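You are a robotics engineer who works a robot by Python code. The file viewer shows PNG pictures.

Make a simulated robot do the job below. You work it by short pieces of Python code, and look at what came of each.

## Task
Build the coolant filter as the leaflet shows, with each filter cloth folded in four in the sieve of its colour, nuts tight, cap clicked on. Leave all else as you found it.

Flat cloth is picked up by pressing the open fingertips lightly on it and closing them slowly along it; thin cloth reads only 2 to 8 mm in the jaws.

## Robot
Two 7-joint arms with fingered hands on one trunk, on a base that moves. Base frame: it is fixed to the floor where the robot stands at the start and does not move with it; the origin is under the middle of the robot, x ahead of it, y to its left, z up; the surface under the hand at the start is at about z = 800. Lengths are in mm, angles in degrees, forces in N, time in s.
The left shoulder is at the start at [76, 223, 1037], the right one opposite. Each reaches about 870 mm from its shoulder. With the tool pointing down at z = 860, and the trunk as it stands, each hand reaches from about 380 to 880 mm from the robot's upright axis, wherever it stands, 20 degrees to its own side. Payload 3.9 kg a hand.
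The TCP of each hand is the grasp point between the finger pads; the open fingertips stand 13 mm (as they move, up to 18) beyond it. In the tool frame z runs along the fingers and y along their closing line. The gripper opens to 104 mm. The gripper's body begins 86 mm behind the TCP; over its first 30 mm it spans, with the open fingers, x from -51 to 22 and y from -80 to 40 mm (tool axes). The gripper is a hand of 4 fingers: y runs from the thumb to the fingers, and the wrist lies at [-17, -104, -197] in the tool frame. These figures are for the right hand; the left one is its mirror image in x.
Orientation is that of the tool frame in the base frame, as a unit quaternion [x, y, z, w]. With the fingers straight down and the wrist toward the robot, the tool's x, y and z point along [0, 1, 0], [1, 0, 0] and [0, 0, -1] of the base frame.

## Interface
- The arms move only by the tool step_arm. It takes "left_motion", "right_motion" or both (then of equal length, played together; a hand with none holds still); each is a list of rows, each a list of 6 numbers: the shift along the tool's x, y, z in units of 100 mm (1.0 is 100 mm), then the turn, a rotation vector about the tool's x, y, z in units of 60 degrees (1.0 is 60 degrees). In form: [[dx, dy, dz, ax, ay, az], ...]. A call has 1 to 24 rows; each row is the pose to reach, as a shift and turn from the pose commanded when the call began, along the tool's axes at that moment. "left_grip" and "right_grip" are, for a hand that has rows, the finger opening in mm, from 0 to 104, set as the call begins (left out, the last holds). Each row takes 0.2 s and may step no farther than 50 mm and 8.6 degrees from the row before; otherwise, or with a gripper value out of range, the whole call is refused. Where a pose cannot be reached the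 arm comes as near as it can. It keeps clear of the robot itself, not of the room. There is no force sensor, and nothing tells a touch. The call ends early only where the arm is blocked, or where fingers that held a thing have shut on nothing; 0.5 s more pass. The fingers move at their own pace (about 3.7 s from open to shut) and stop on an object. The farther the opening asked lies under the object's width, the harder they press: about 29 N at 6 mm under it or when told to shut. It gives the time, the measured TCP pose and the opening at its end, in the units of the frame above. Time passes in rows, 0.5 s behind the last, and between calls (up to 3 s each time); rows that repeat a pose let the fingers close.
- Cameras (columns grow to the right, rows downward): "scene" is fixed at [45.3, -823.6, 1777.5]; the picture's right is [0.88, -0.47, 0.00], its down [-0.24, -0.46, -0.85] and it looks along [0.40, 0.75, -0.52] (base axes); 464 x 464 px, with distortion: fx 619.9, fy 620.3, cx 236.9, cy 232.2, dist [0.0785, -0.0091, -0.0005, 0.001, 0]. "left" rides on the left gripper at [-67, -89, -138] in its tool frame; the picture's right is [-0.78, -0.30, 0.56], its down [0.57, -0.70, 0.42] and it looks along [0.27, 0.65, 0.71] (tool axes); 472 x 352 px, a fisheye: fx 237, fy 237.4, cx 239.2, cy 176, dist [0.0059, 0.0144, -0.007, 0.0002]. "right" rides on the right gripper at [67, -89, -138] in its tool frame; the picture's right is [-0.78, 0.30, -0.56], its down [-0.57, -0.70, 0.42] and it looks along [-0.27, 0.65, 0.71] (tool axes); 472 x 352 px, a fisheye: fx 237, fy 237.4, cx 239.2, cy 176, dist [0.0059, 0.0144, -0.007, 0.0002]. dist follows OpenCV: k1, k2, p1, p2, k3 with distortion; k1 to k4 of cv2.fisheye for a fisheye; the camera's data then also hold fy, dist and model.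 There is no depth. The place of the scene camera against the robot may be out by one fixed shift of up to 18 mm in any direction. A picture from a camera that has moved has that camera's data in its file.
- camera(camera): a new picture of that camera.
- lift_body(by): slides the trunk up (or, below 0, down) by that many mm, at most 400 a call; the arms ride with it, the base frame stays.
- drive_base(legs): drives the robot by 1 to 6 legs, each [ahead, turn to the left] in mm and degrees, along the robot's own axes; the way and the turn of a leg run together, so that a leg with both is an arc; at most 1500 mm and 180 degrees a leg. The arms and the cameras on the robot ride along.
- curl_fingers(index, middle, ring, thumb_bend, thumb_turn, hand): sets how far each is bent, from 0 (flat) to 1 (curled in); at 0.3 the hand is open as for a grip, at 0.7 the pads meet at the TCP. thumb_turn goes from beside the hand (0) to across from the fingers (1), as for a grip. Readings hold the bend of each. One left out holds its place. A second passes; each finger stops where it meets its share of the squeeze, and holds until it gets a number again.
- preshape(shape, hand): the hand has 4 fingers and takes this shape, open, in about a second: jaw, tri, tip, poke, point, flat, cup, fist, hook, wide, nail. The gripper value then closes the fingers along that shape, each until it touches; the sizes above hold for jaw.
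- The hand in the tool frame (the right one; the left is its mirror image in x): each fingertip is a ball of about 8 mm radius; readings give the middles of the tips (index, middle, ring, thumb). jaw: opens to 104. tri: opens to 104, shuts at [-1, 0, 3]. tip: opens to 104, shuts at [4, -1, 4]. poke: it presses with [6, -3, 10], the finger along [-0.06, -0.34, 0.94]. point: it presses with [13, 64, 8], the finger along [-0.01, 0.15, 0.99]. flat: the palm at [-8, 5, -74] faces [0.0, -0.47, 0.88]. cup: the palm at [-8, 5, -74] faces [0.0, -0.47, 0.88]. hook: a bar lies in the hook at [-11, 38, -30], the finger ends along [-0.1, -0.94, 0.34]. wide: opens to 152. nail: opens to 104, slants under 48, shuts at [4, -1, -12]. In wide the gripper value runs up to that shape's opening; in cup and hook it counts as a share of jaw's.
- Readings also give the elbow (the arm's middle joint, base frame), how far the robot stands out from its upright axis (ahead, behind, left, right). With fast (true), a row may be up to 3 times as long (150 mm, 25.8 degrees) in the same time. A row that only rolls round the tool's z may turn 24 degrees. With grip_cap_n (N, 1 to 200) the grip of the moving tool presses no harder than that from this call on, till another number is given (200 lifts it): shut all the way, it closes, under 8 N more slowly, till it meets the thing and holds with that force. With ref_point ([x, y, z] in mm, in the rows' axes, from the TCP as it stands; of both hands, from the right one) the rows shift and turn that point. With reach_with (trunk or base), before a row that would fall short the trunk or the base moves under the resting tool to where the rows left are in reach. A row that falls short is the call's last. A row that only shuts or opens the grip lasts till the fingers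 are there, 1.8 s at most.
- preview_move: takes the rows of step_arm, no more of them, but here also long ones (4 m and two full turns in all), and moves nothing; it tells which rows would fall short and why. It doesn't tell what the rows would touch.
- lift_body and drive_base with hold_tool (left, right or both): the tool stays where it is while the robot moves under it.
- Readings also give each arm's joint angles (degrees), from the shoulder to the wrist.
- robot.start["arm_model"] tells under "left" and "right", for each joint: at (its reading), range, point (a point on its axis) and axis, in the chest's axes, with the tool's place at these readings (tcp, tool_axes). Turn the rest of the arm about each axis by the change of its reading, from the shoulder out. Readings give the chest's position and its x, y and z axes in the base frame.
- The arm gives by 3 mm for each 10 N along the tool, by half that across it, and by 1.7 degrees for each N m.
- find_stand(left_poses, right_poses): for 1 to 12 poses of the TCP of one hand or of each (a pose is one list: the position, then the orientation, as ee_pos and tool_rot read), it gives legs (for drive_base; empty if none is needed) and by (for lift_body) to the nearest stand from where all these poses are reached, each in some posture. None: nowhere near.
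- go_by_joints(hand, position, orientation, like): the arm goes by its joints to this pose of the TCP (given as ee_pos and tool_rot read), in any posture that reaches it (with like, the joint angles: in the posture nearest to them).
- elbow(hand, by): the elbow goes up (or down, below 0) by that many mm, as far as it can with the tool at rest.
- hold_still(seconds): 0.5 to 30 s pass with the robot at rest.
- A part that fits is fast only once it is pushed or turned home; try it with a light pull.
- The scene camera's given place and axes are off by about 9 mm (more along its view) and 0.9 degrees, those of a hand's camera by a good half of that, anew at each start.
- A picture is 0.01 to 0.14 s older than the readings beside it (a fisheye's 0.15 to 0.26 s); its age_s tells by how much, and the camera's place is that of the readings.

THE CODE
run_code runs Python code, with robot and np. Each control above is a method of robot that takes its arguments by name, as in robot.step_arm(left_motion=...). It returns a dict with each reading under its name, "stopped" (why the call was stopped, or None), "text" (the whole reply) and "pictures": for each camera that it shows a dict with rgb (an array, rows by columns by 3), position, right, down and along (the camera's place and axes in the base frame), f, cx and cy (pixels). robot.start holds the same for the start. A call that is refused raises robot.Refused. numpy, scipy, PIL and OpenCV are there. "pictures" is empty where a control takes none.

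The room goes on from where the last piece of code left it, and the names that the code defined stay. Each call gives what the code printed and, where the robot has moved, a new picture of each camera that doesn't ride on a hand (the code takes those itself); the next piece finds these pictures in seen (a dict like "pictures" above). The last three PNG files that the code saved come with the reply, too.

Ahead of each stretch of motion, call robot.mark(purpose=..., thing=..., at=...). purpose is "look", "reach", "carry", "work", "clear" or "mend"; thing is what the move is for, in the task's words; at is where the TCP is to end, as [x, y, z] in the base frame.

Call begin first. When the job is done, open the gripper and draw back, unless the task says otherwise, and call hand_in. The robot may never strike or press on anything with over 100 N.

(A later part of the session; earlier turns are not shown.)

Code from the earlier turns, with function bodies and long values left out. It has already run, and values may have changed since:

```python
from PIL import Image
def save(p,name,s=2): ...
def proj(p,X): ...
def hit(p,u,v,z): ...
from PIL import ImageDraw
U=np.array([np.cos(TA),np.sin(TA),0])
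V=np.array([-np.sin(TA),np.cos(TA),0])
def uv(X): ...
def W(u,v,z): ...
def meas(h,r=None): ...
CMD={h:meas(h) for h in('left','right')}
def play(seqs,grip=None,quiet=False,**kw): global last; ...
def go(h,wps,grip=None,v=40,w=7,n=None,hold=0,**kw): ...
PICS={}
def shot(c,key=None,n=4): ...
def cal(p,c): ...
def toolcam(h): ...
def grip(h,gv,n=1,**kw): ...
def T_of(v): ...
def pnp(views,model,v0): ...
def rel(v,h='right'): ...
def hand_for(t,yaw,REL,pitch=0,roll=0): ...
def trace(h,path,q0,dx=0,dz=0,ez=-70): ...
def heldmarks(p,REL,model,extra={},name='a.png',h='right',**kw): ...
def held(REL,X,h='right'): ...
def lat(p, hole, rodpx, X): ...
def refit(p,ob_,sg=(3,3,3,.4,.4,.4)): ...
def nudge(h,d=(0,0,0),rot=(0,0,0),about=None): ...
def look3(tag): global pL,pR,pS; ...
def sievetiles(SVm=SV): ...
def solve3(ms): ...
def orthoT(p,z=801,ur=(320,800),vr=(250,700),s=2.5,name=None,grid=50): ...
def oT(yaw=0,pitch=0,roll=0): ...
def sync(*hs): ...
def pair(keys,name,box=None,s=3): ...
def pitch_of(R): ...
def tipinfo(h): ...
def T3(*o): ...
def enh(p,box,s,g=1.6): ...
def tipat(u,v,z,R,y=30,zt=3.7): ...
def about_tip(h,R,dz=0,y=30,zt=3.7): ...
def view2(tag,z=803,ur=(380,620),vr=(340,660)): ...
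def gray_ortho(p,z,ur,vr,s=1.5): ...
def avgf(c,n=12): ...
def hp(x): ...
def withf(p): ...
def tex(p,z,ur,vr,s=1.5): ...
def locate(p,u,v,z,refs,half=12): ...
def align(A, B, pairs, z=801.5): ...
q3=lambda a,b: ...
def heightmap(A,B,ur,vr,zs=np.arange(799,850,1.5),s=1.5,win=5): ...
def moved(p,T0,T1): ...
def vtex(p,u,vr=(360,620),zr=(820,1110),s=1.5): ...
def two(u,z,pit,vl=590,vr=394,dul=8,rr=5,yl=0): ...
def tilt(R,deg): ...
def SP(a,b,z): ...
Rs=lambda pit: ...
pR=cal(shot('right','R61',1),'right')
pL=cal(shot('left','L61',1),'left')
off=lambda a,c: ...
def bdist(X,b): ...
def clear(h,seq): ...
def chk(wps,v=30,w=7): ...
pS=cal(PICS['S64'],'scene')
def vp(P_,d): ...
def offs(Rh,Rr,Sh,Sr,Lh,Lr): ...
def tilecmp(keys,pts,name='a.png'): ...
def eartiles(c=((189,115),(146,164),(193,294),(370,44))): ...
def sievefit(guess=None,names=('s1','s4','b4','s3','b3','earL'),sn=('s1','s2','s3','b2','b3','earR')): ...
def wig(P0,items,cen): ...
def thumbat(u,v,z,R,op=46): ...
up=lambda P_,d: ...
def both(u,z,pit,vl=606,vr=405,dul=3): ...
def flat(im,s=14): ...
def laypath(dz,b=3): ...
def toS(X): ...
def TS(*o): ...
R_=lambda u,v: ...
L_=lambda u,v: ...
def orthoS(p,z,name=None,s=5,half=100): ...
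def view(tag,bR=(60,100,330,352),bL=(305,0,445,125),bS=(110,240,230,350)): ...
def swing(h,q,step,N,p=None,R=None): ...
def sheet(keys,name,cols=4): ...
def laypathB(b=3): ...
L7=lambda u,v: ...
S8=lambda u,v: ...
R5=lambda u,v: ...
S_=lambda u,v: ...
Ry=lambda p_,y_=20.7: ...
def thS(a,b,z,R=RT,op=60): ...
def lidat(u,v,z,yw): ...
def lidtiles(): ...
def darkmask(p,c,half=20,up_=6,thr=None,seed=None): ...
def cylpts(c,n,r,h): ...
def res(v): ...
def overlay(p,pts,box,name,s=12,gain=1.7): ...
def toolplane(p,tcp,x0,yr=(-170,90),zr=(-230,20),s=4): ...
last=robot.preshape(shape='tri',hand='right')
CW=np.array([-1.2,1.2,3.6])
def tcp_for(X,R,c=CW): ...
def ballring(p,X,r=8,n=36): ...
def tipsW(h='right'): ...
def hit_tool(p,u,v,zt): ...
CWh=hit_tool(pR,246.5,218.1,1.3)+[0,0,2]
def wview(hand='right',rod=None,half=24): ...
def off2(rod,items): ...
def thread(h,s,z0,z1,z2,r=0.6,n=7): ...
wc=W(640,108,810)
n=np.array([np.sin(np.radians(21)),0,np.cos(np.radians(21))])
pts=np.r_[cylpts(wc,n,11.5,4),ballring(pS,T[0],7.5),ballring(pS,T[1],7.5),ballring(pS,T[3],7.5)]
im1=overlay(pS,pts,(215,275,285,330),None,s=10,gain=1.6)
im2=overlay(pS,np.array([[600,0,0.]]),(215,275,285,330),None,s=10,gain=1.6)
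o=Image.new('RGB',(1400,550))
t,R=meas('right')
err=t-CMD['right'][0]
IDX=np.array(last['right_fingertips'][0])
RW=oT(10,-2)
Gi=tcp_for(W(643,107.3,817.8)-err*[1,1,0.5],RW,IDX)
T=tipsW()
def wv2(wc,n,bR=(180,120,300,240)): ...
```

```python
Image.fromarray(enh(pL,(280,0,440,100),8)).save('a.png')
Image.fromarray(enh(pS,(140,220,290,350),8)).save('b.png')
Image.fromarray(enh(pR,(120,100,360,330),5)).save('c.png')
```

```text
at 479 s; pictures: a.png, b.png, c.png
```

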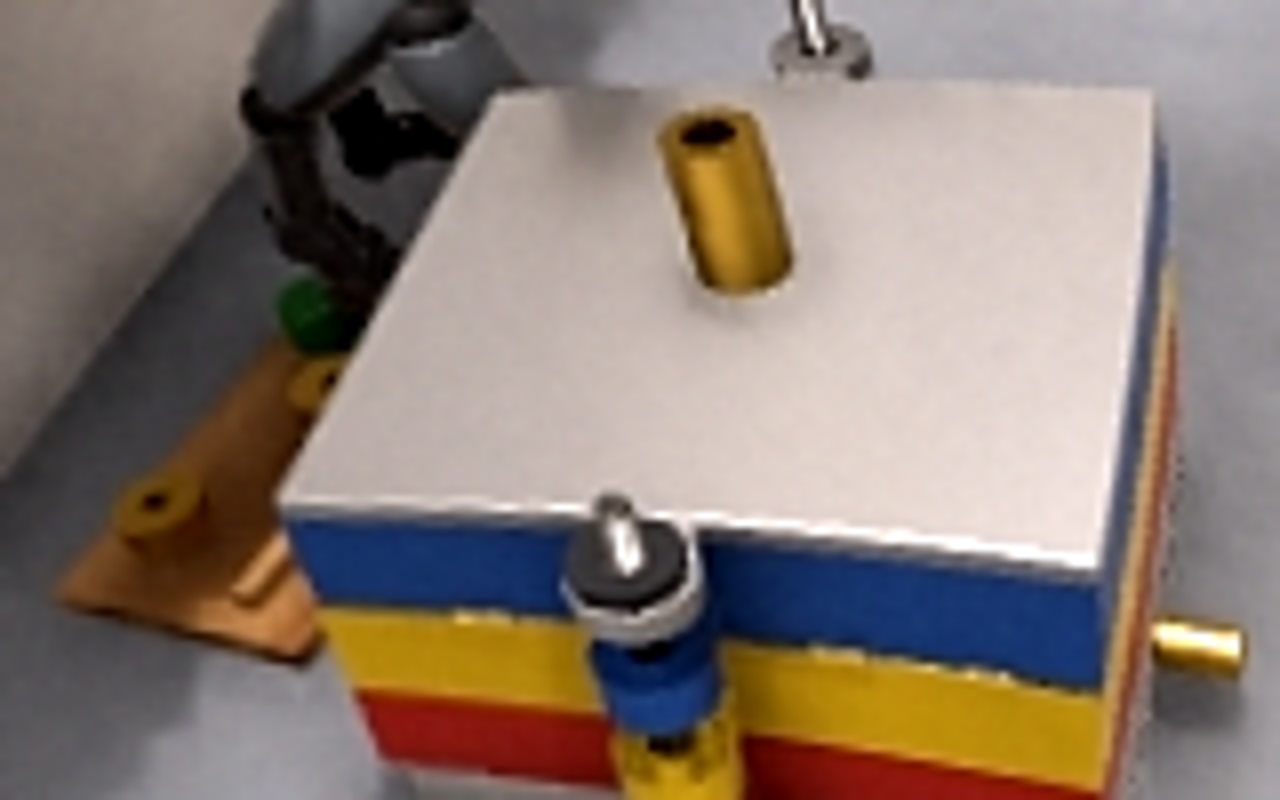

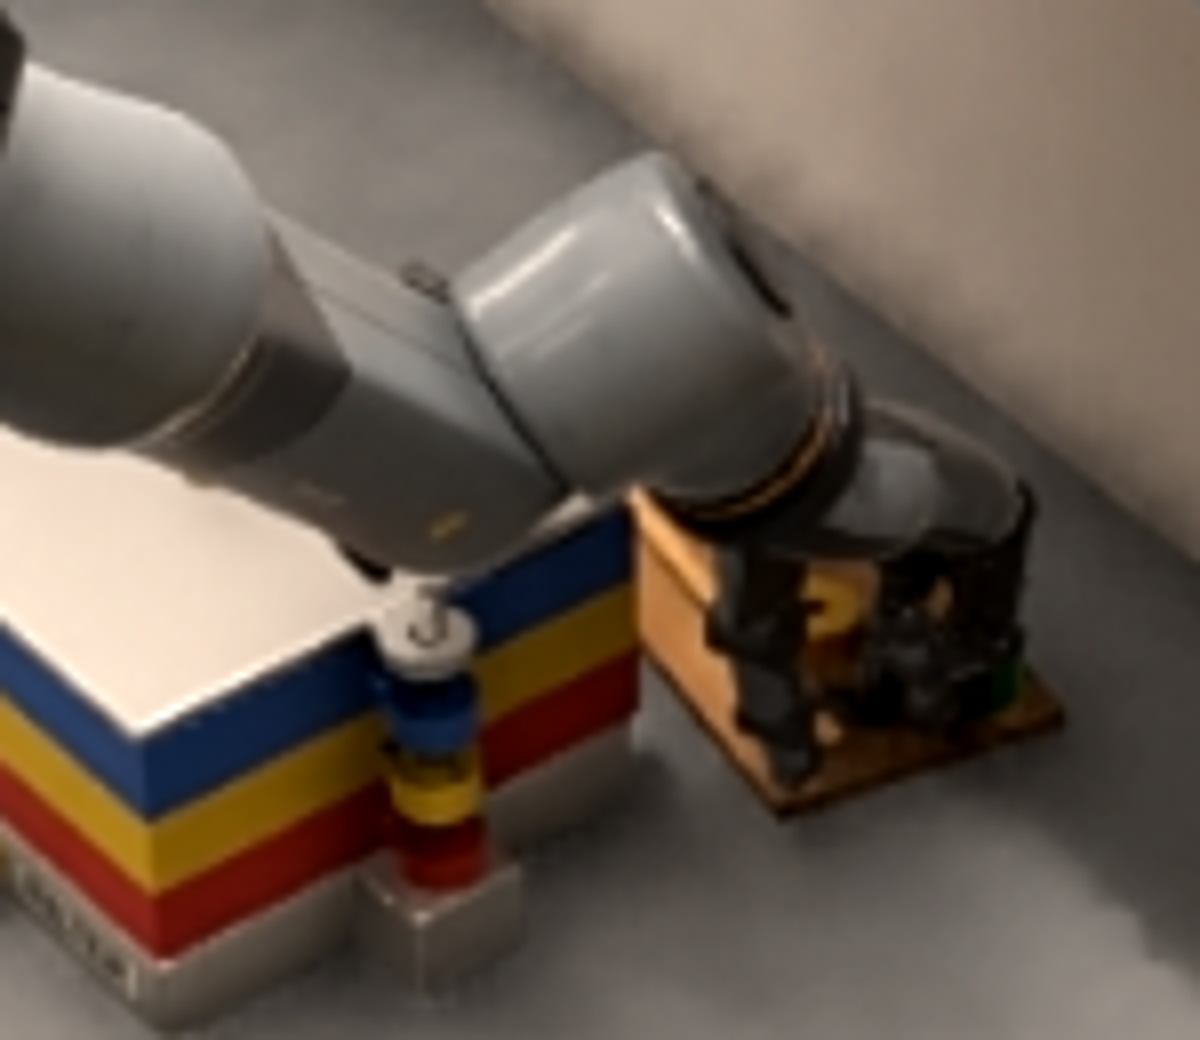

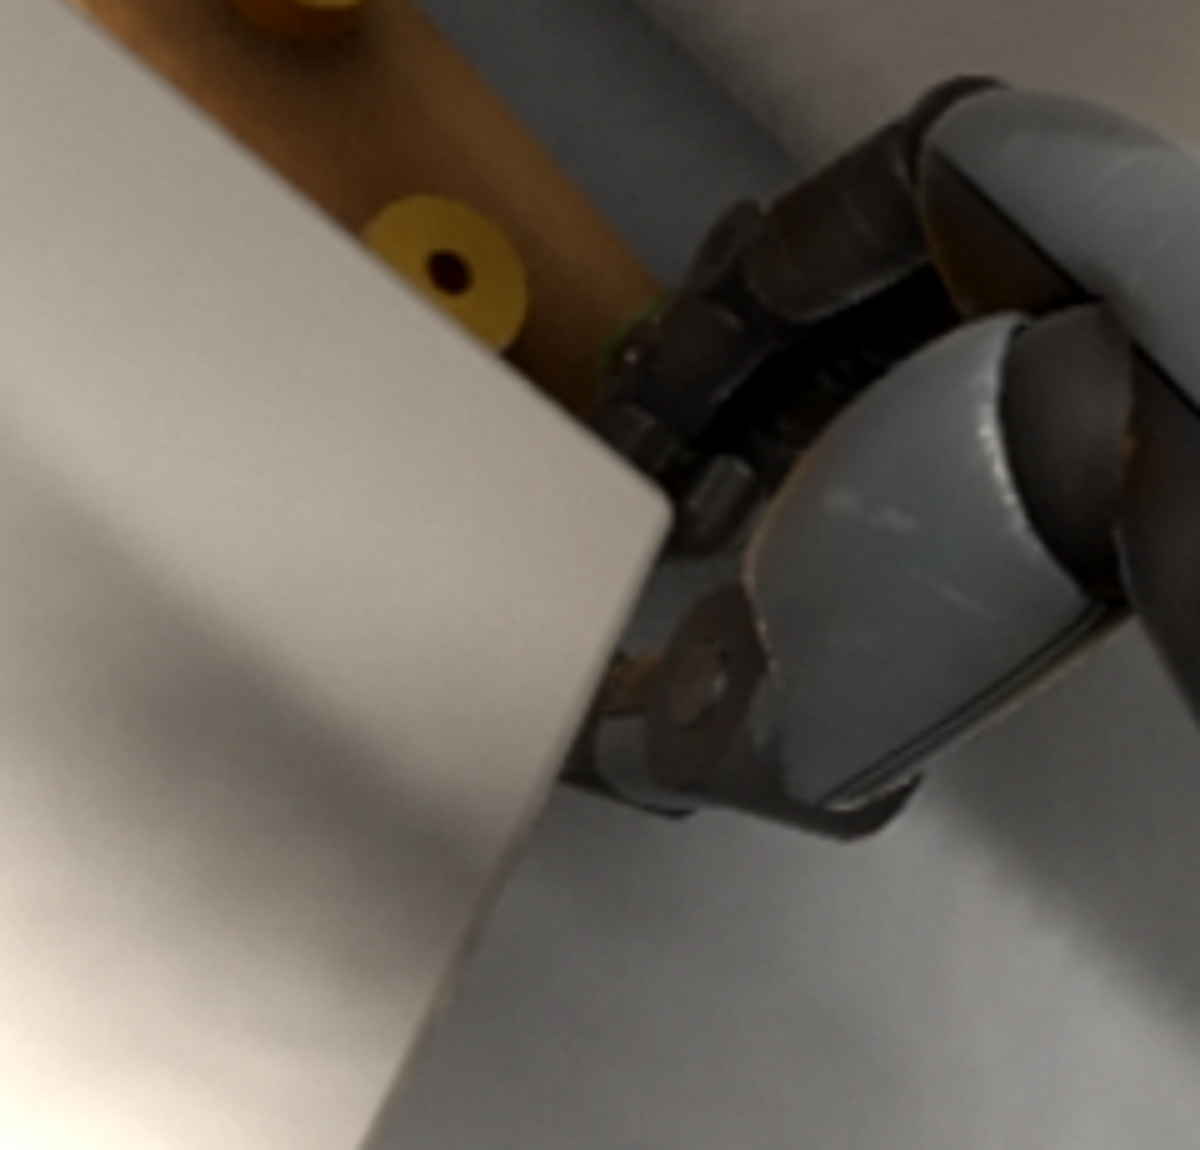

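```python
P0=CMD['right']; pS0=pS
def duv(du,dv,dz): return U*du+V*dv+np.array([0,0,dz])
seq=[(P0[0]+duv(*d),P0[1]) for d in [(0,0,1.5),(-1.5,0,2.4),(-3.5,0,2.8),(-5.5,0,3.3),(-7.5,0,4.0),(-9,0,4.8)]]
robot.mark(purpose='mend',thing='black washer',at=[float(x) for x in seq[-1][0]])
play({'right':seq})
T=tipsW(); print([uv(t) for t in T])
look3('150')
def sv(ps,box=(215,280,285,330),s=10,name='c.png',gain=1.9,pts=None):
    ims=[overlay(p,np.array([[600,0,0.]]) if (pts is None or k<len(ps)-1) else pts,box,None,s=s,gain=gain) for k,p in enumerate(ps)]
    w,h=ims[0].size; o=Image.new('RGB',(w*2,h*((len(ims)+1)//2)))
    for k,im in enumerate(ims): o.paste(im,((k%2)*w,(k//2)*h))
    o.save(name)
sv([PICS['S148'] if 'S148' in PICS else pS0,pS0,pS,pS],pts=np.r_[ballring(pS,T[0],8),ballring(pS,T[1],8),ballring(pS,T[3],8)])
Image.fromarray(enh(pR,(120,100,360,330),4)).save('a.png')
```

```text
right p=[597.8 172.7 826.8] uv=[614.9  95.3 826.8] err=[-0.4 -1.1 -0.2] aerr=0.3 gap=27.5 q=[63.8, 52.6, -102.9, 75.5, 44.3, -20.6, 65.7] elbow=[257.1, -9.0, 1229.0]
[array([635. , 108.3, 821.7]), array([638.6,  88.3, 822.3]), array([615.1,  64. , 880.6]), array([592.1,  91.8, 824.9])]
at 480 s; pictures: scene, c.png, a.png
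```

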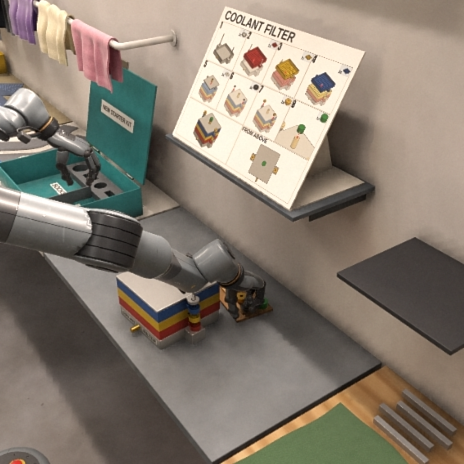

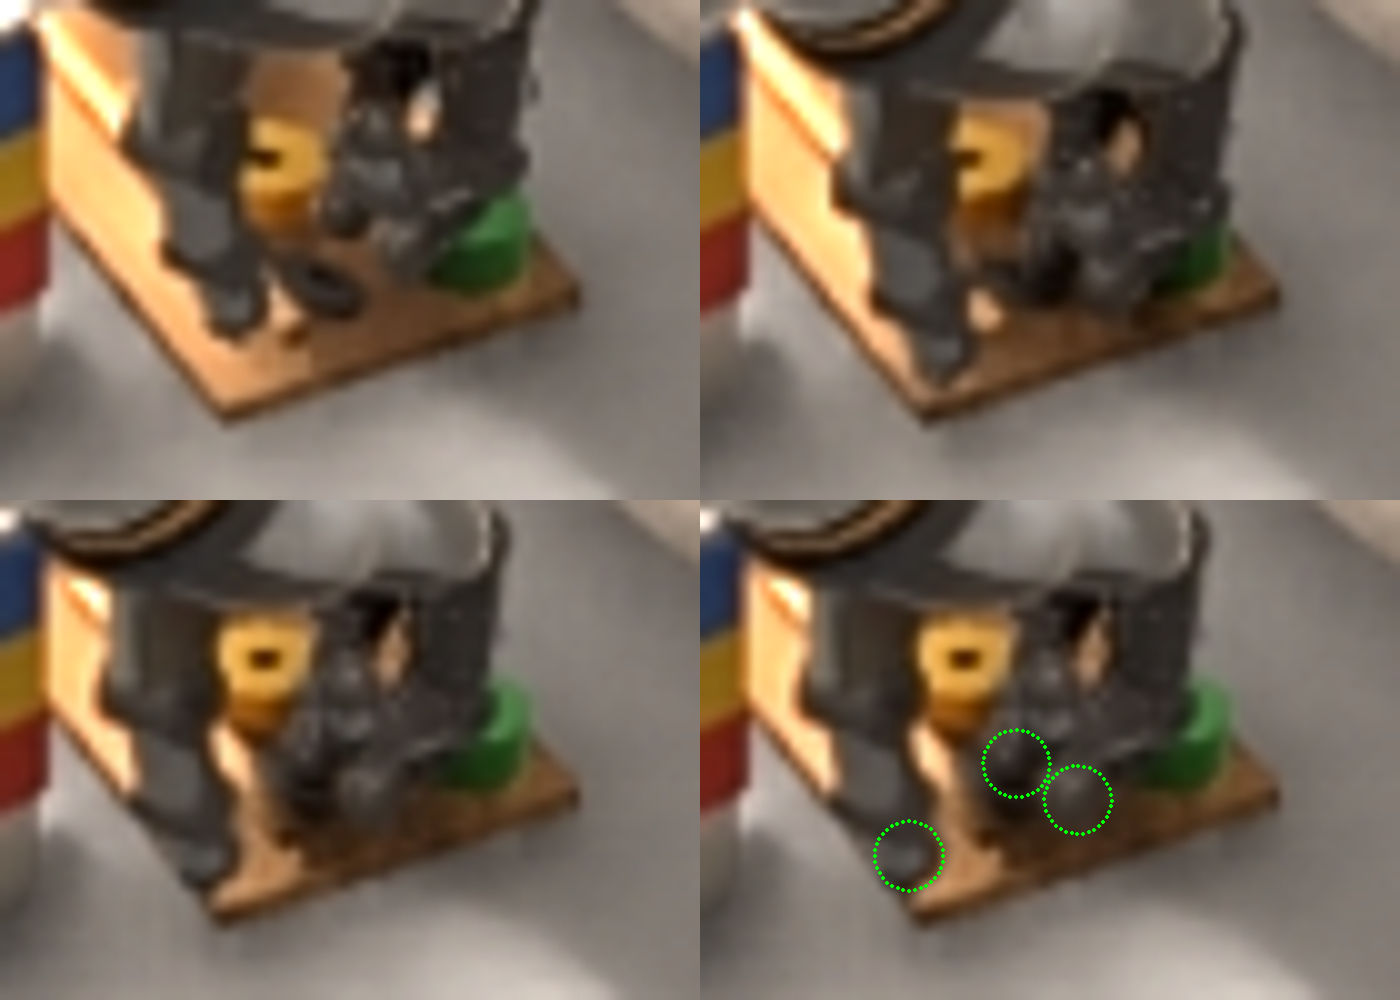

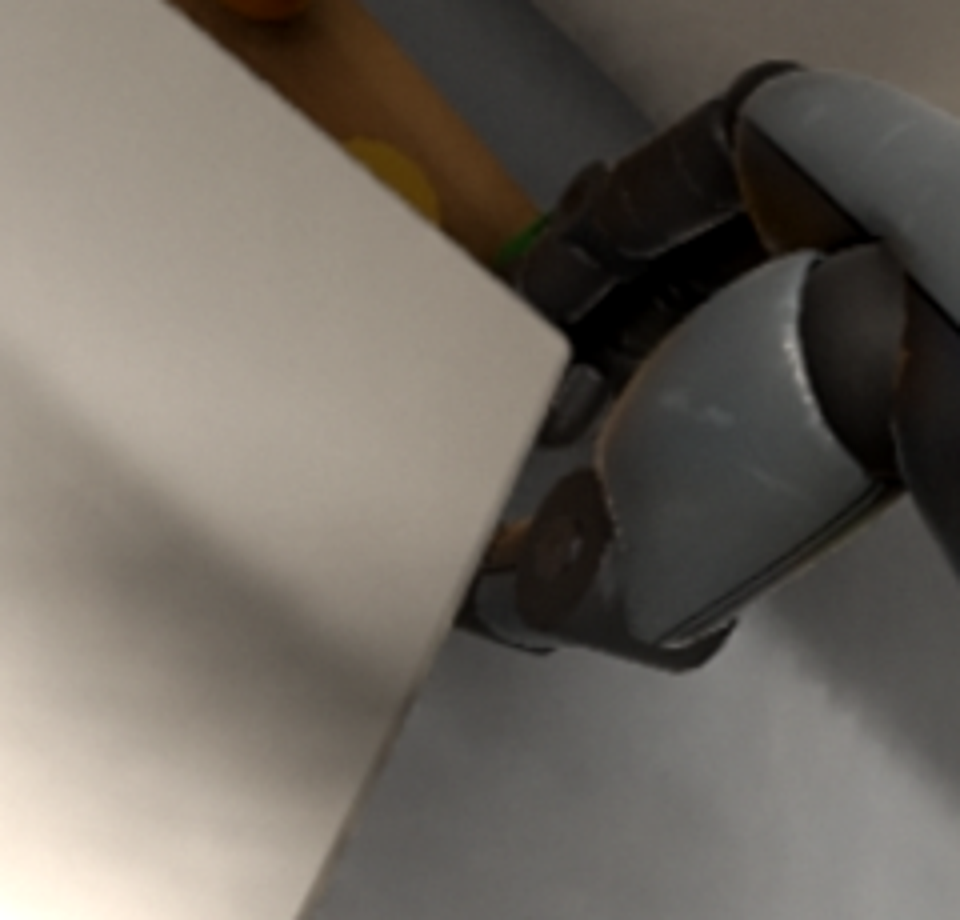

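```python
pS=cal(shot('scene','S150b',24),'scene')
def gam(p,box,s=20,lo=10,hi=130,g=0.8):
    im=p['rgb'][box[1]:box[3],box[0]:box[2]].astype(float); im=np.clip((im-lo)/(hi-lo),0,1)**g*255
    return Image.fromarray(im.astype(np.uint8)).resize((im.shape[1]*s,im.shape[0]*s),Image.BICUBIC)
def gpair(ps,box,name,s=20,pts=None,**k):
    ims=[gam(p,box,s,**k) for p in ps]
    if pts is not None:
        D=ImageDraw.Draw(ims[-1])
        for q in (proj(ps[-1],pts)-np.array(box[:2])+.5)*s: D.ellipse([q[0]-1.5,q[1]-1.5,q[0]+1.5,q[1]+1.5],fill=(0,255,0))
    w,h=ims[0].size; o=Image.new('RGB',(w*2,h*((len(ims)+1)//2)))
    for i,im in enumerate(ims): o.paste(im,((i%2)*w,(i//2)*h))
    o.save(name)
th=np.radians(42); n2=np.array([np.sin(th),0,np.cos(th)]); wc2=T[0]-n2*8.6
print(uv(wc2))
gpair([PICS['S148'],pS0,pS,pS],(230,296,262,322),'c.png',pts=np.r_[cylpts(wc2,n2,11.5,4),ballring(pS,T[0],8)])
```

```text
[629.3 109.1 815.3]
at 480 s; pictures: c.png
```

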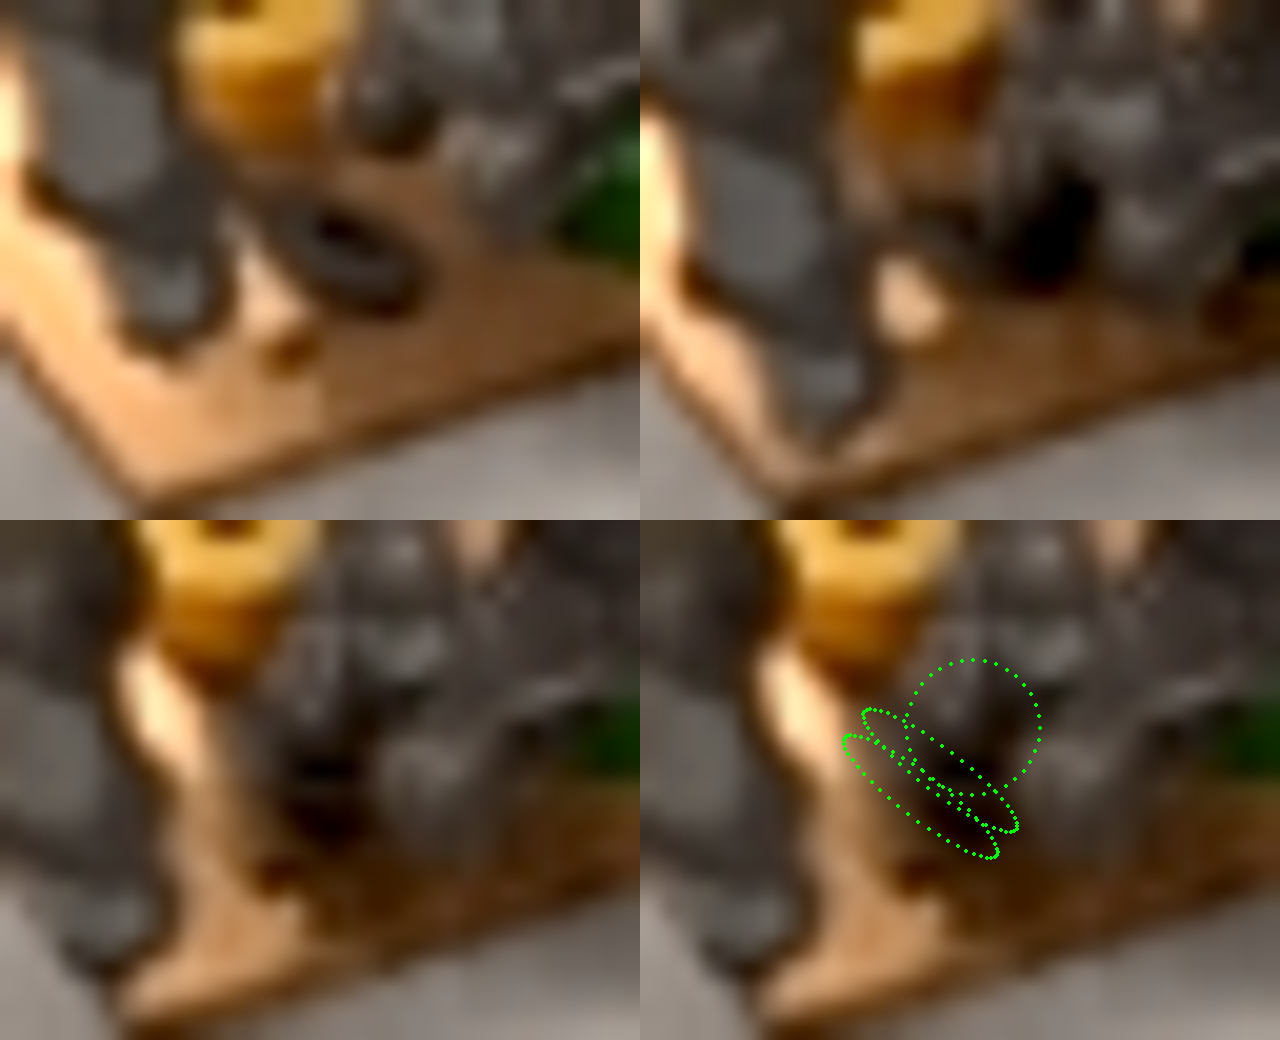

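```python
P0=CMD['right']; pS1=pS
seq=[(P0[0]+duv(*d),P0[1]) for d in [(-1.2,0,-0.3),(-2.8,0,0.3),(-4.5,0,0.9),(-6,0,1.4),(-7.5,0,1.6),(-8.8,0,1.6)]]
robot.mark(purpose='mend',thing='black washer',at=[float(x) for x in seq[-1][0]])
play({'right':seq})
T=tipsW(); print([uv(t) for t in T])
look3('151'); pS=cal(shot('scene','S151',24),'scene')
wc2=T[0]-[0,0,8.6]; print(uv(wc2))
gpair([PICS['S148'],pS1,pS,pS],(228,296,260,322),'c.png',pts=np.r_[cylpts(wc2,[0,0,1],11.5,4),ballring(pS,T[0],8)],hi=160)
Image.fromarray(enh(pR,(120,100,360,330),4)).save('a.png')
```

```text
right p=[589.3 172.  828.7] uv=[606.4  95.7 828.7] err=[-0.2 -0.7  0.1] aerr=0.3 gap=26.9 q=[62.9, 54.4, -101.7, 78.2, 41.7, -21.6, 67.2] elbow=[252.1, -17.1, 1230.1]
[array([626.5, 108.7, 823.6]), array([630.1,  88.7, 824.2]), array([606.6,  64.4, 882.5]), array([583.6,  92.2, 826.8])]
[626.5 108.7 815. ]
at 482 s; pictures: scene, c.png, a.png
```

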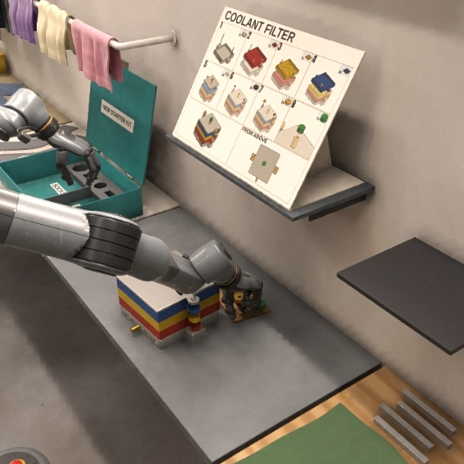

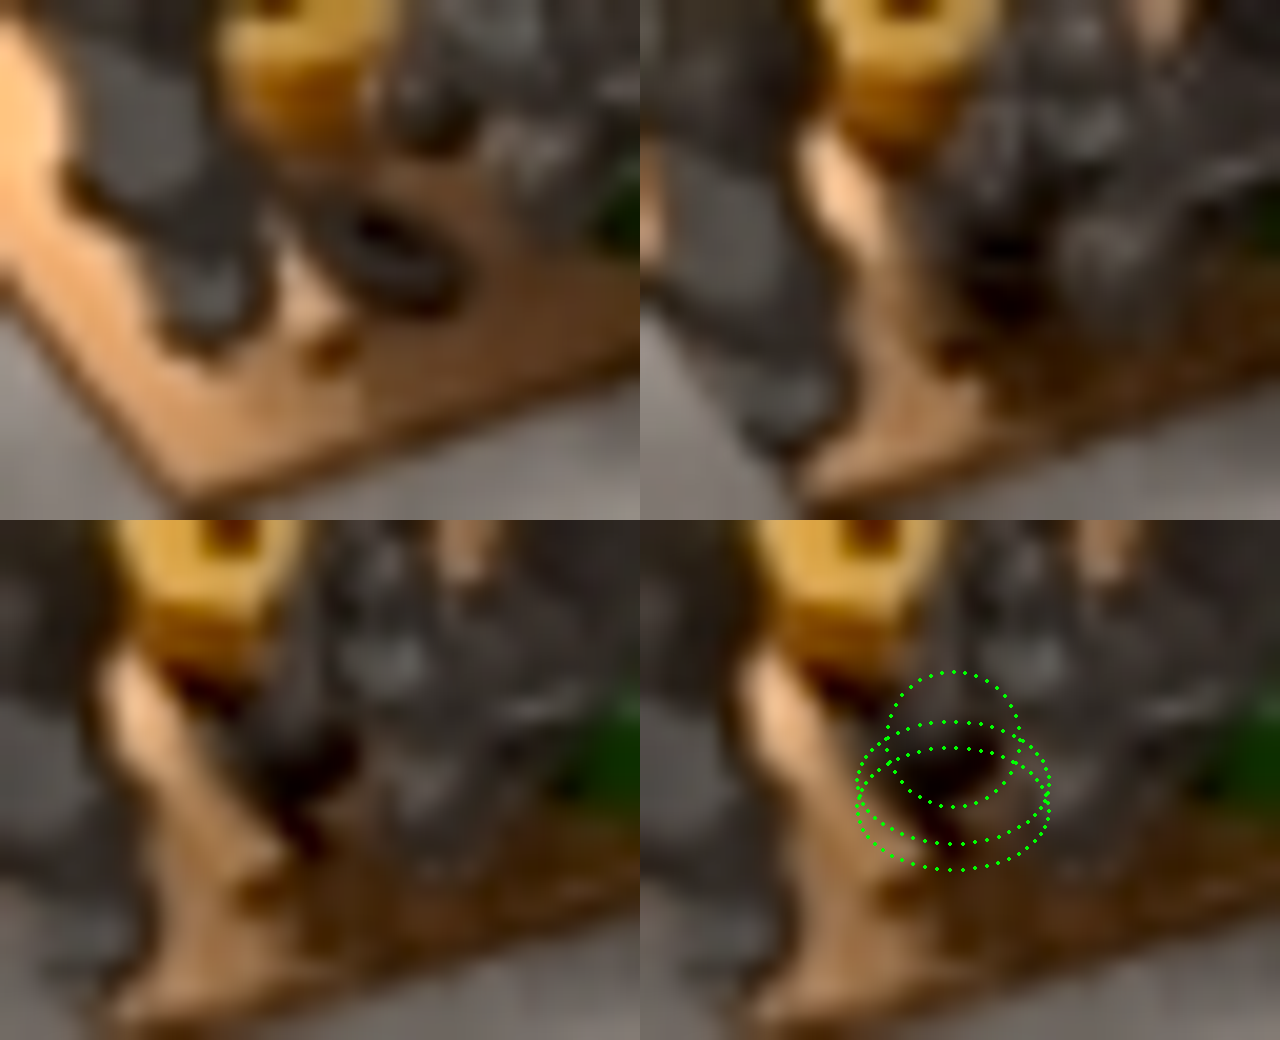

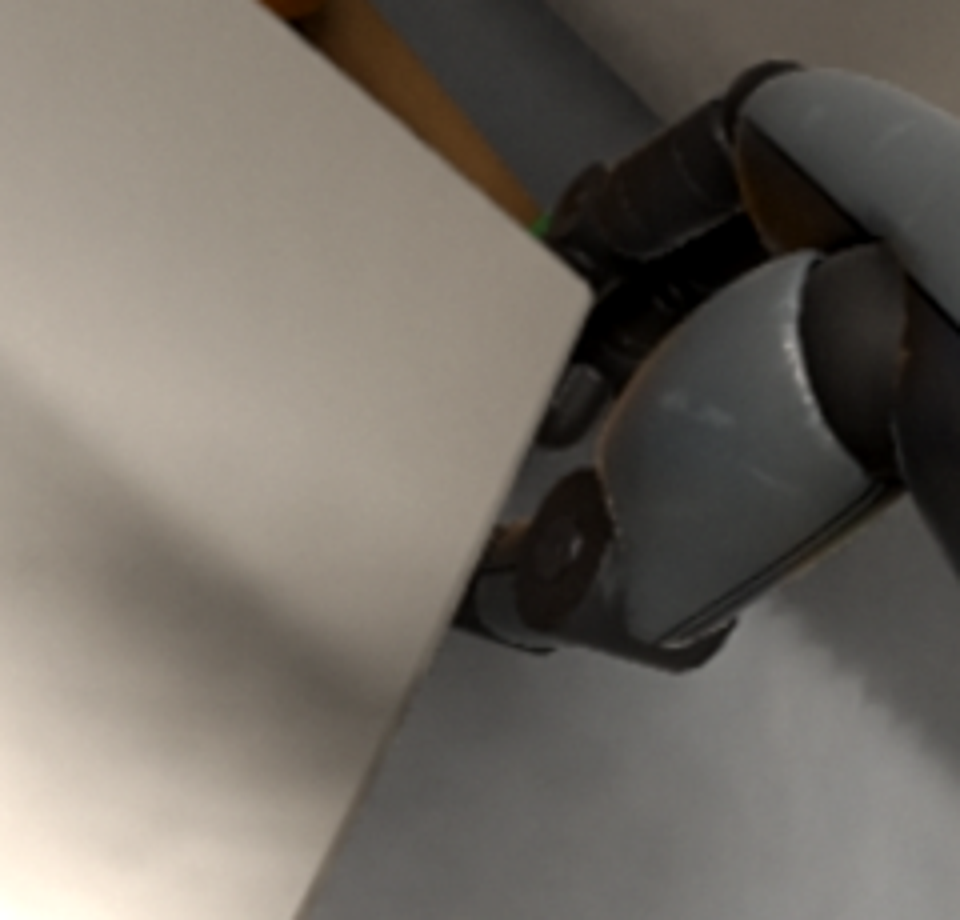

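```python
a=hit(PICS['S148'] if 'f' in PICS['S148'] else pS,228+330/20-.5,296+345/20-.5,808) if False else hit(pS,228+330/20-.5,296+345/20-.5,808); b=hit(pS,228+265/20-.5,296+365/20-.5,808); print(uv(a),uv(b))
t,R=meas('right'); c=hit(pR,120+593/4-.5,100+290/4-.5,911.5); e=hit(pR,120+300/4-.5,100+912/4-.5,911.5); print(uv(c),R.T@(c-t),uv(e),R.T@(e-t))
sv([cal(PICS['S148'],'scene') if False else pS0,pS],box=(205,270,285,330),s=9,gain=1.4)
```

```text
[625.5 103.8 808. ] [616.9 105.3 808. ]
[570.  126.8 911.5] [ 36.83317925 -33.57037274 -81.61244537] [510.8 121.6 911.5] [ 41.75938351 -92.82580755 -79.40709187]
at 482 s; pictures: c.png
```

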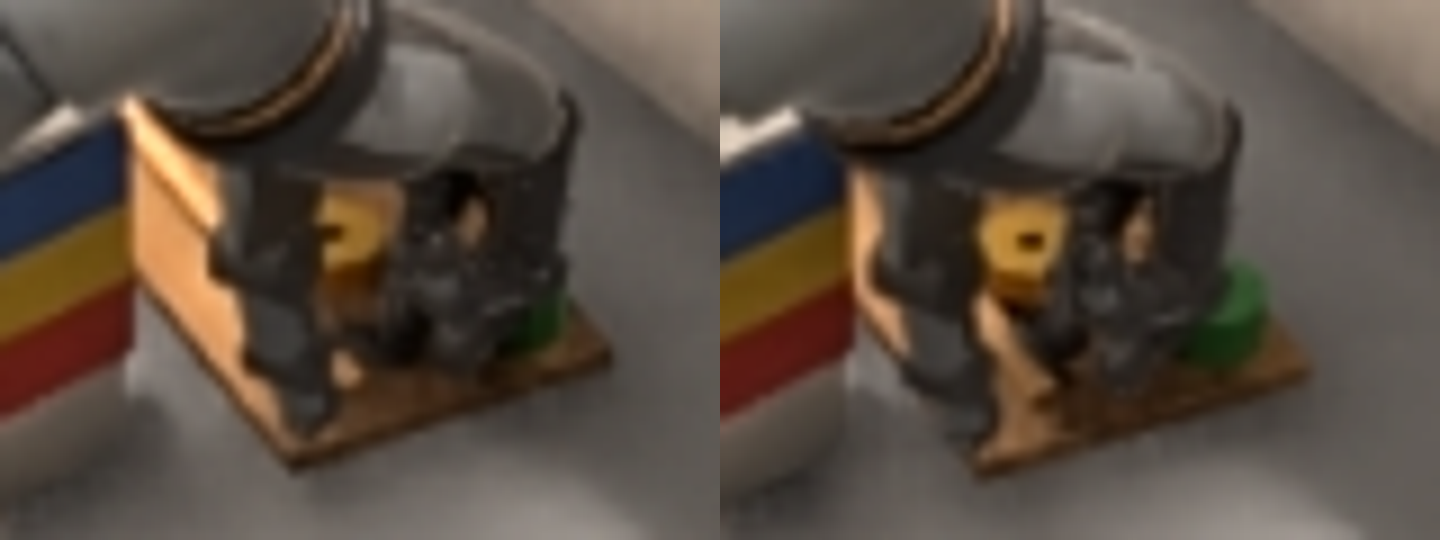

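```python
P0=CMD['right']; pS1=pS
seq=[(P0[0]+duv(*d),P0[1]) for d in [(-0.3,0,0.9),(-1.3,0,1.8),(-2.8,0,2.5),(-4.5,0,2.9),(-6.3,0,2.9),(-8,0,2.7)]]
robot.mark(purpose='mend',thing='black washer',at=[float(x) for x in seq[-1][0]])
play({'right':seq})
T=tipsW(); print([uv(t) for t in T])
look3('152'); pS=cal(shot('scene','S152',24),'scene')
wc2=T[0]-[0,0,10.5]; print(uv(wc2))
gpair([PICS['S148'],pS1,pS,pS],(226,296,258,322),'c.png',pts=np.r_[cylpts(wc2,[0,0,1],11.5,4),ballring(pS,T[0],8)],hi=160)
Image.fromarray(enh(pR,(120,100,360,330),4)).save('a.png')
```

```text
right p=[580.7 170.8 831.6] uv=[597.7  95.6 831.6] err=[-0.8 -0.9  0.3] aerr=0.3 gap=28.2 q=[62.1, 56.2, -100.7, 80.8, 39.5, -22.6, 68.5] elbow=[247.1, -25.0, 1232.0]
[array([616.6, 108.3, 828.6]), array([621.4,  88.6, 827.1]), array([597.9,  64.3, 885.4]), array([574.9,  92.1, 829.7])]
[616.6 108.3 818.1]
at 484 s; pictures: scene, c.png, a.png
```

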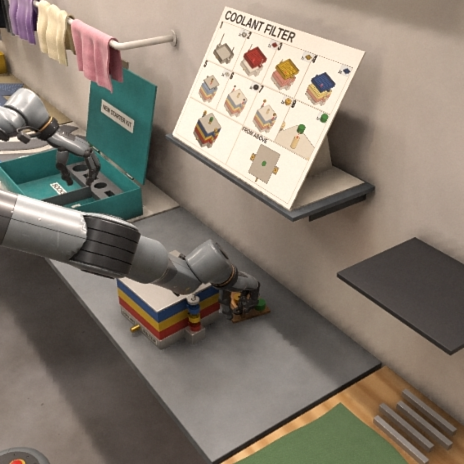

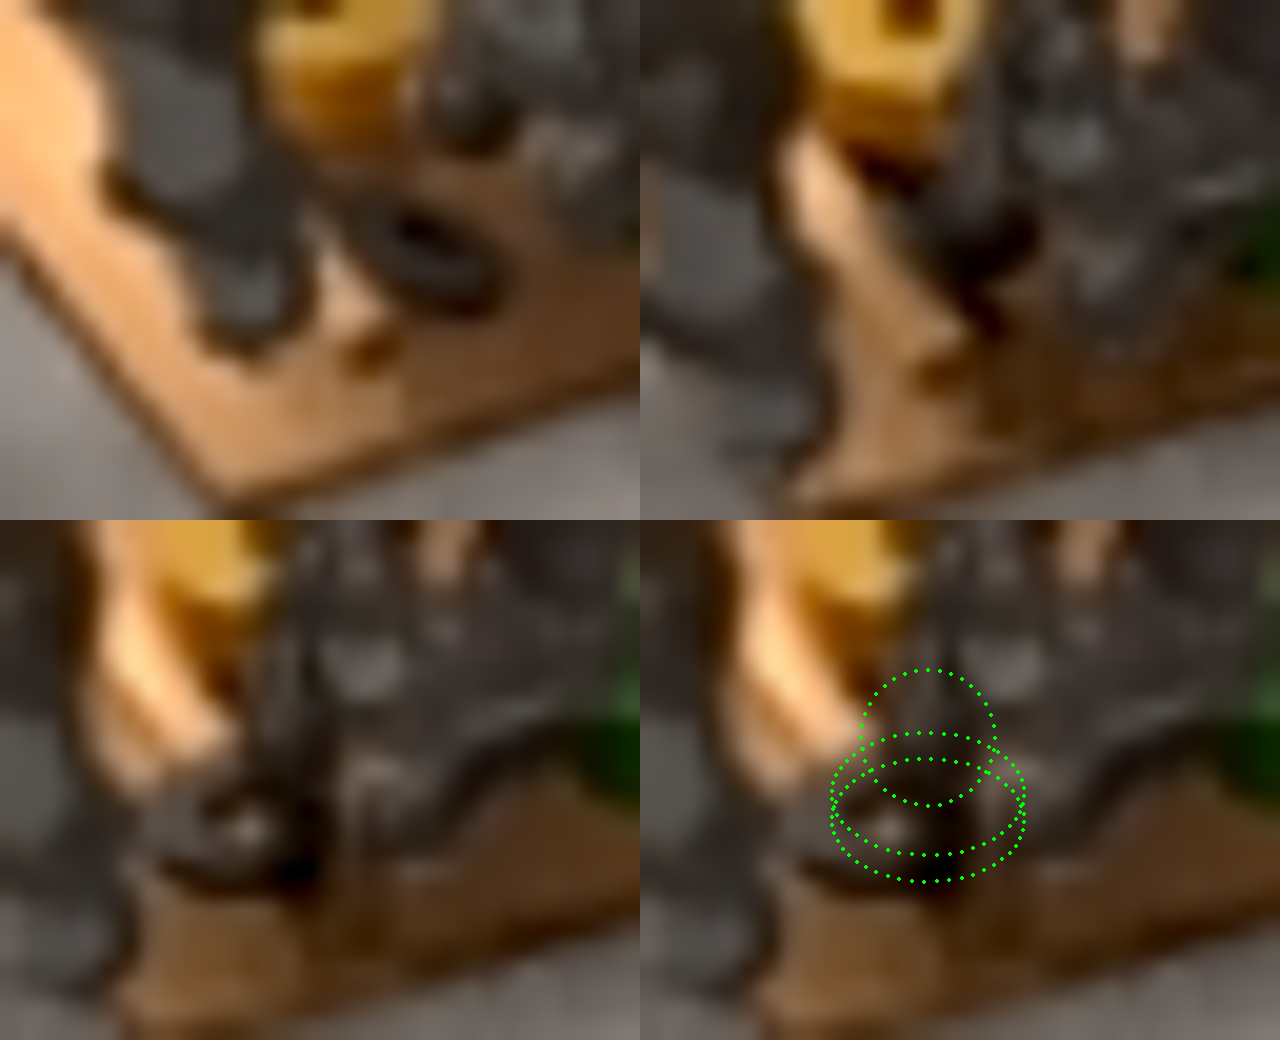

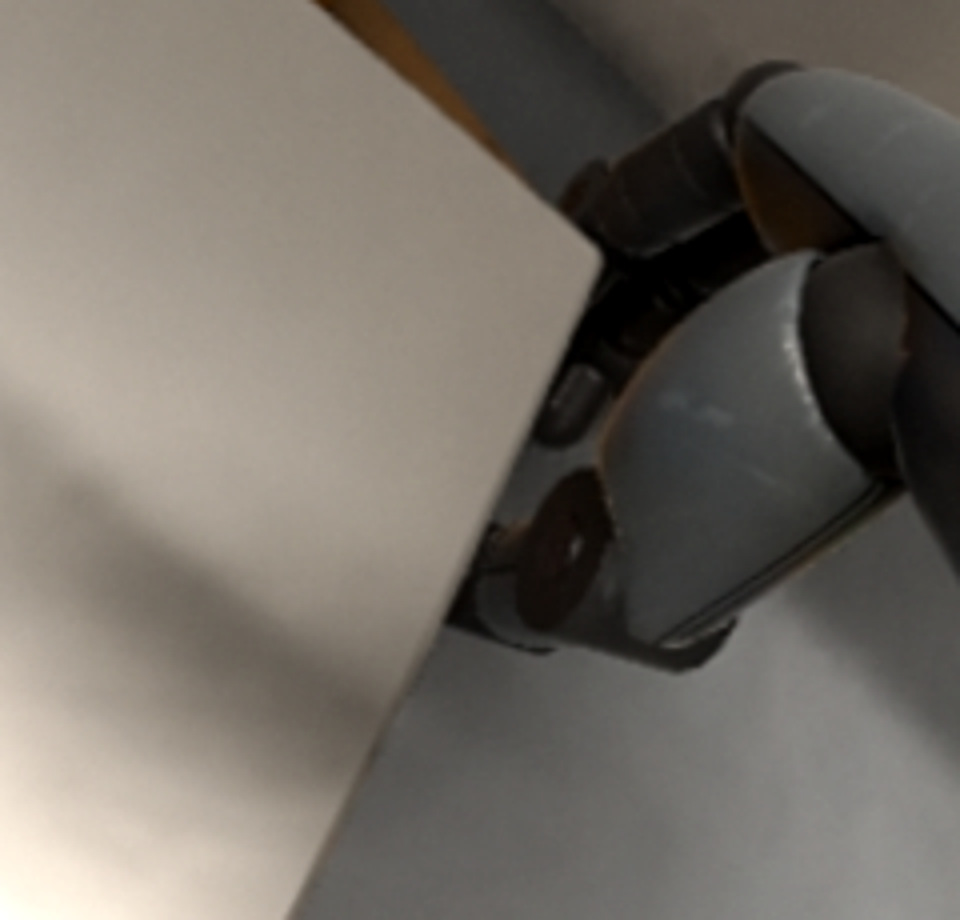

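```python
f=lambda x,y,z: uv(hit(pS,226+x/20-.5,296+y/20-.5,z))
print('rib',f(135,135,812),f(205,222,812),'washer',f(235,305,816),f(235,318,814))
print(last['right_fingertips'])
wc3=hit(pS,226+233/20-.5,296+318/20-.5,814)
r0=hit(pS,226+135/20-.5,296+135/20-.5,812)
def ribpts(c,yaw,L0=-15,L1=50,w=7):
    d=U*np.sin(np.radians(yaw))+V*np.cos(np.radians(yaw)); n=np.cross(d,[0,0,1]); s=np.arange(L0,L1,1.5)
    return np.r_[[c+d*x+n*w/2 for x in s],[c+d*x-n*w/2 for x in s]]
pts=np.r_[cylpts(wc3,[0,0,1],11.5,4),ribpts(r0,11,-40,25)]
gpair([pS,pS],(222,288,254,322),'c.png',pts=pts,hi=230,lo=5,g=0.7)
```

```text
rib [622.3 148.9 812. ] [619.7 130.2 812. ] washer [610.9 111.2 816. ] [610.9 111.3 814. ]
[[9.3, 20.9, 2.2], [-11.0, 22.3, 3.7], [-30.9, -7.1, -53.6], [0.4, -23.0, 2.8]]
at 484 s; pictures: c.png
```

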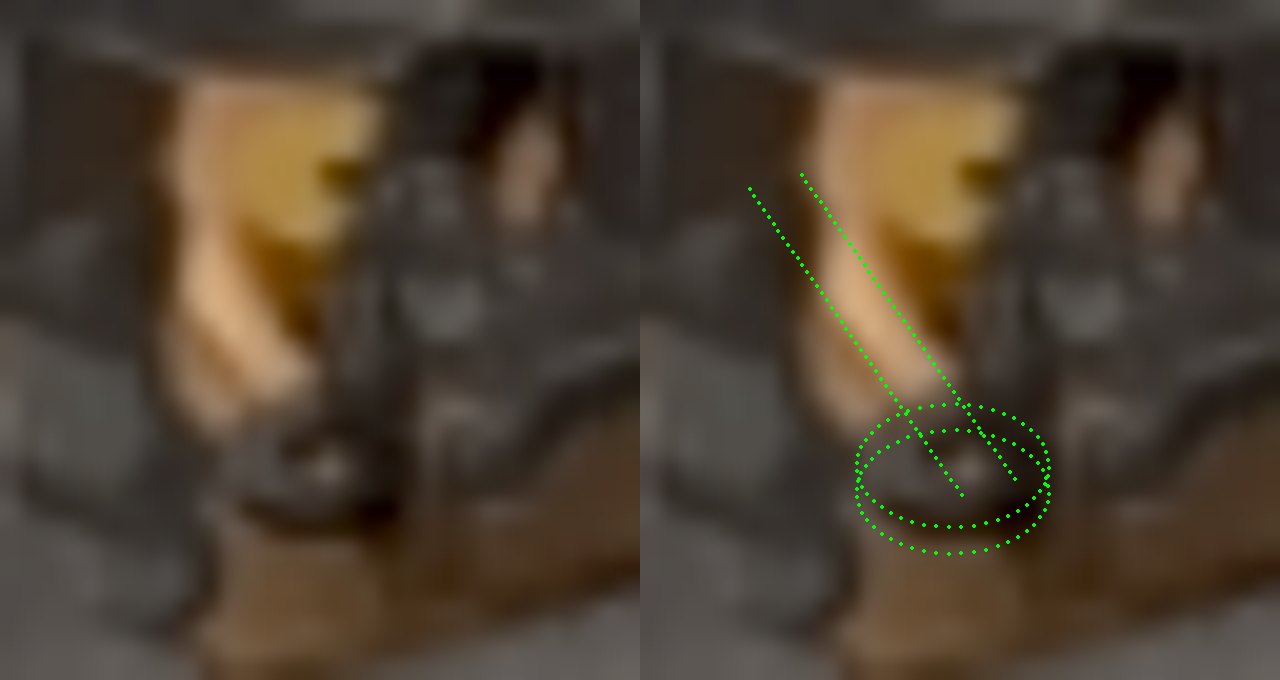

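```python
P0=CMD['right']; pS1=pS
seq=[(P0[0]+duv(*d),P0[1]) for d in [(1.2,0,0),(2.8,0,0),(4.2,0,0),(5,0,0)]]
robot.mark(purpose='mend',thing='black washer',at=[float(x) for x in seq[-1][0]])
play({'right':seq})
T=tipsW(); print([uv(t) for t in T]); print(last['right_fingertips'])
look3('153'); pS=cal(shot('scene','S153',24),'scene')
gpair([pS1,pS],(222,288,254,322),'c.png',pts=ribpts(r0,11,-40,25),hi=230,lo=5,g=0.7)
```

```text
right p=[586.3 170.8 830.3] uv=[603.3  94.9 830.3] err=[-0.2 -1.5 -1. ] aerr=0.4 gap=27.5 q=[62.7, 55.3, -101.3, 79.4, 41.2, -22.1, 67.3] elbow=[250.0, -21.0, 1231.0]
[array([624.8, 107.9, 826. ]), array([626.9,  87.8, 825.7]), array([603.6,  63.6, 884.1]), array([580.4,  91.4, 828.4])]
[[9.1, 23.6, 3.4], [-11.0, 22.3, 3.7], [-30.9, -7.1, -53.6], [0.4, -23.0, 2.8]]
at 485 s; pictures: scene, c.png
```

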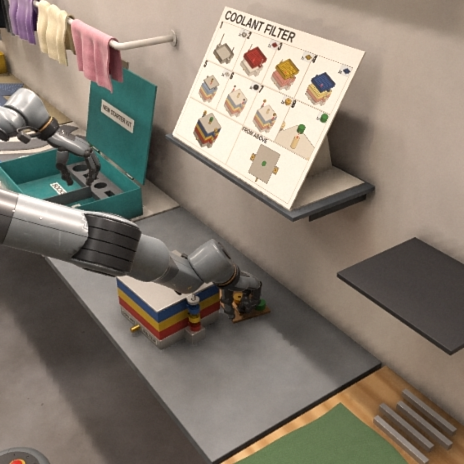

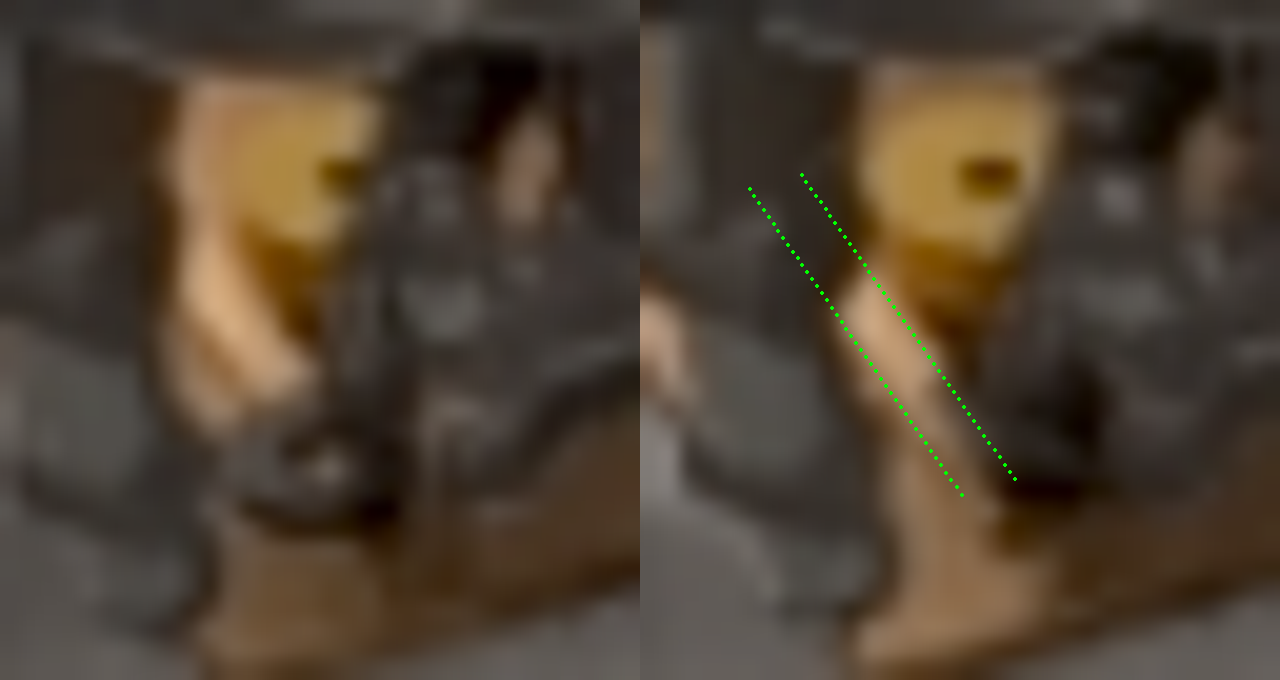

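```python
P0=CMD['right']; pS2=pS
seq=[(P0[0]+duv(*d),P0[1]) for d in [(-0.8,0,0.4),(-1.8,0,0.8),(-2.7,0,1.0),(-3.3,0,1.1)]]
robot.mark(purpose='mend',thing='black washer',at=[float(x) for x in seq[-1][0]])
play({'right':seq})
T=tipsW(); print([uv(t) for t in T]); print(last['right_fingertips'])
look3('154'); pS=cal(shot('scene','S154',24),'scene')
gpair([pS1,pS2,pS,pS],(222,292,254,322),'c.png',pts=ribpts(r0,11,-40,25),hi=230,lo=5,g=0.7)
```

```text
right p=[582.  171.3 832.6] uv=[599.   96.  832.6] err=[-1.2 -0.6  0.2] aerr=0.3 gap=27.2 q=[62.3, 56.1, -100.8, 80.7, 40.2, -22.6, 67.9] elbow=[248.1, -23.9, 1232.2]
[array([619.3, 108.5, 827.7]), array([622.7,  88.9, 828.1]), array([599.3,  64.6, 886.4]), array([576.2,  92.4, 830.7])]
[[8.9, 22.3, 4.1], [-11.0, 22.3, 3.7], [-30.9, -7.1, -53.6], [0.4, -23.0, 2.8]]
at 487 s; pictures: scene, c.png
```

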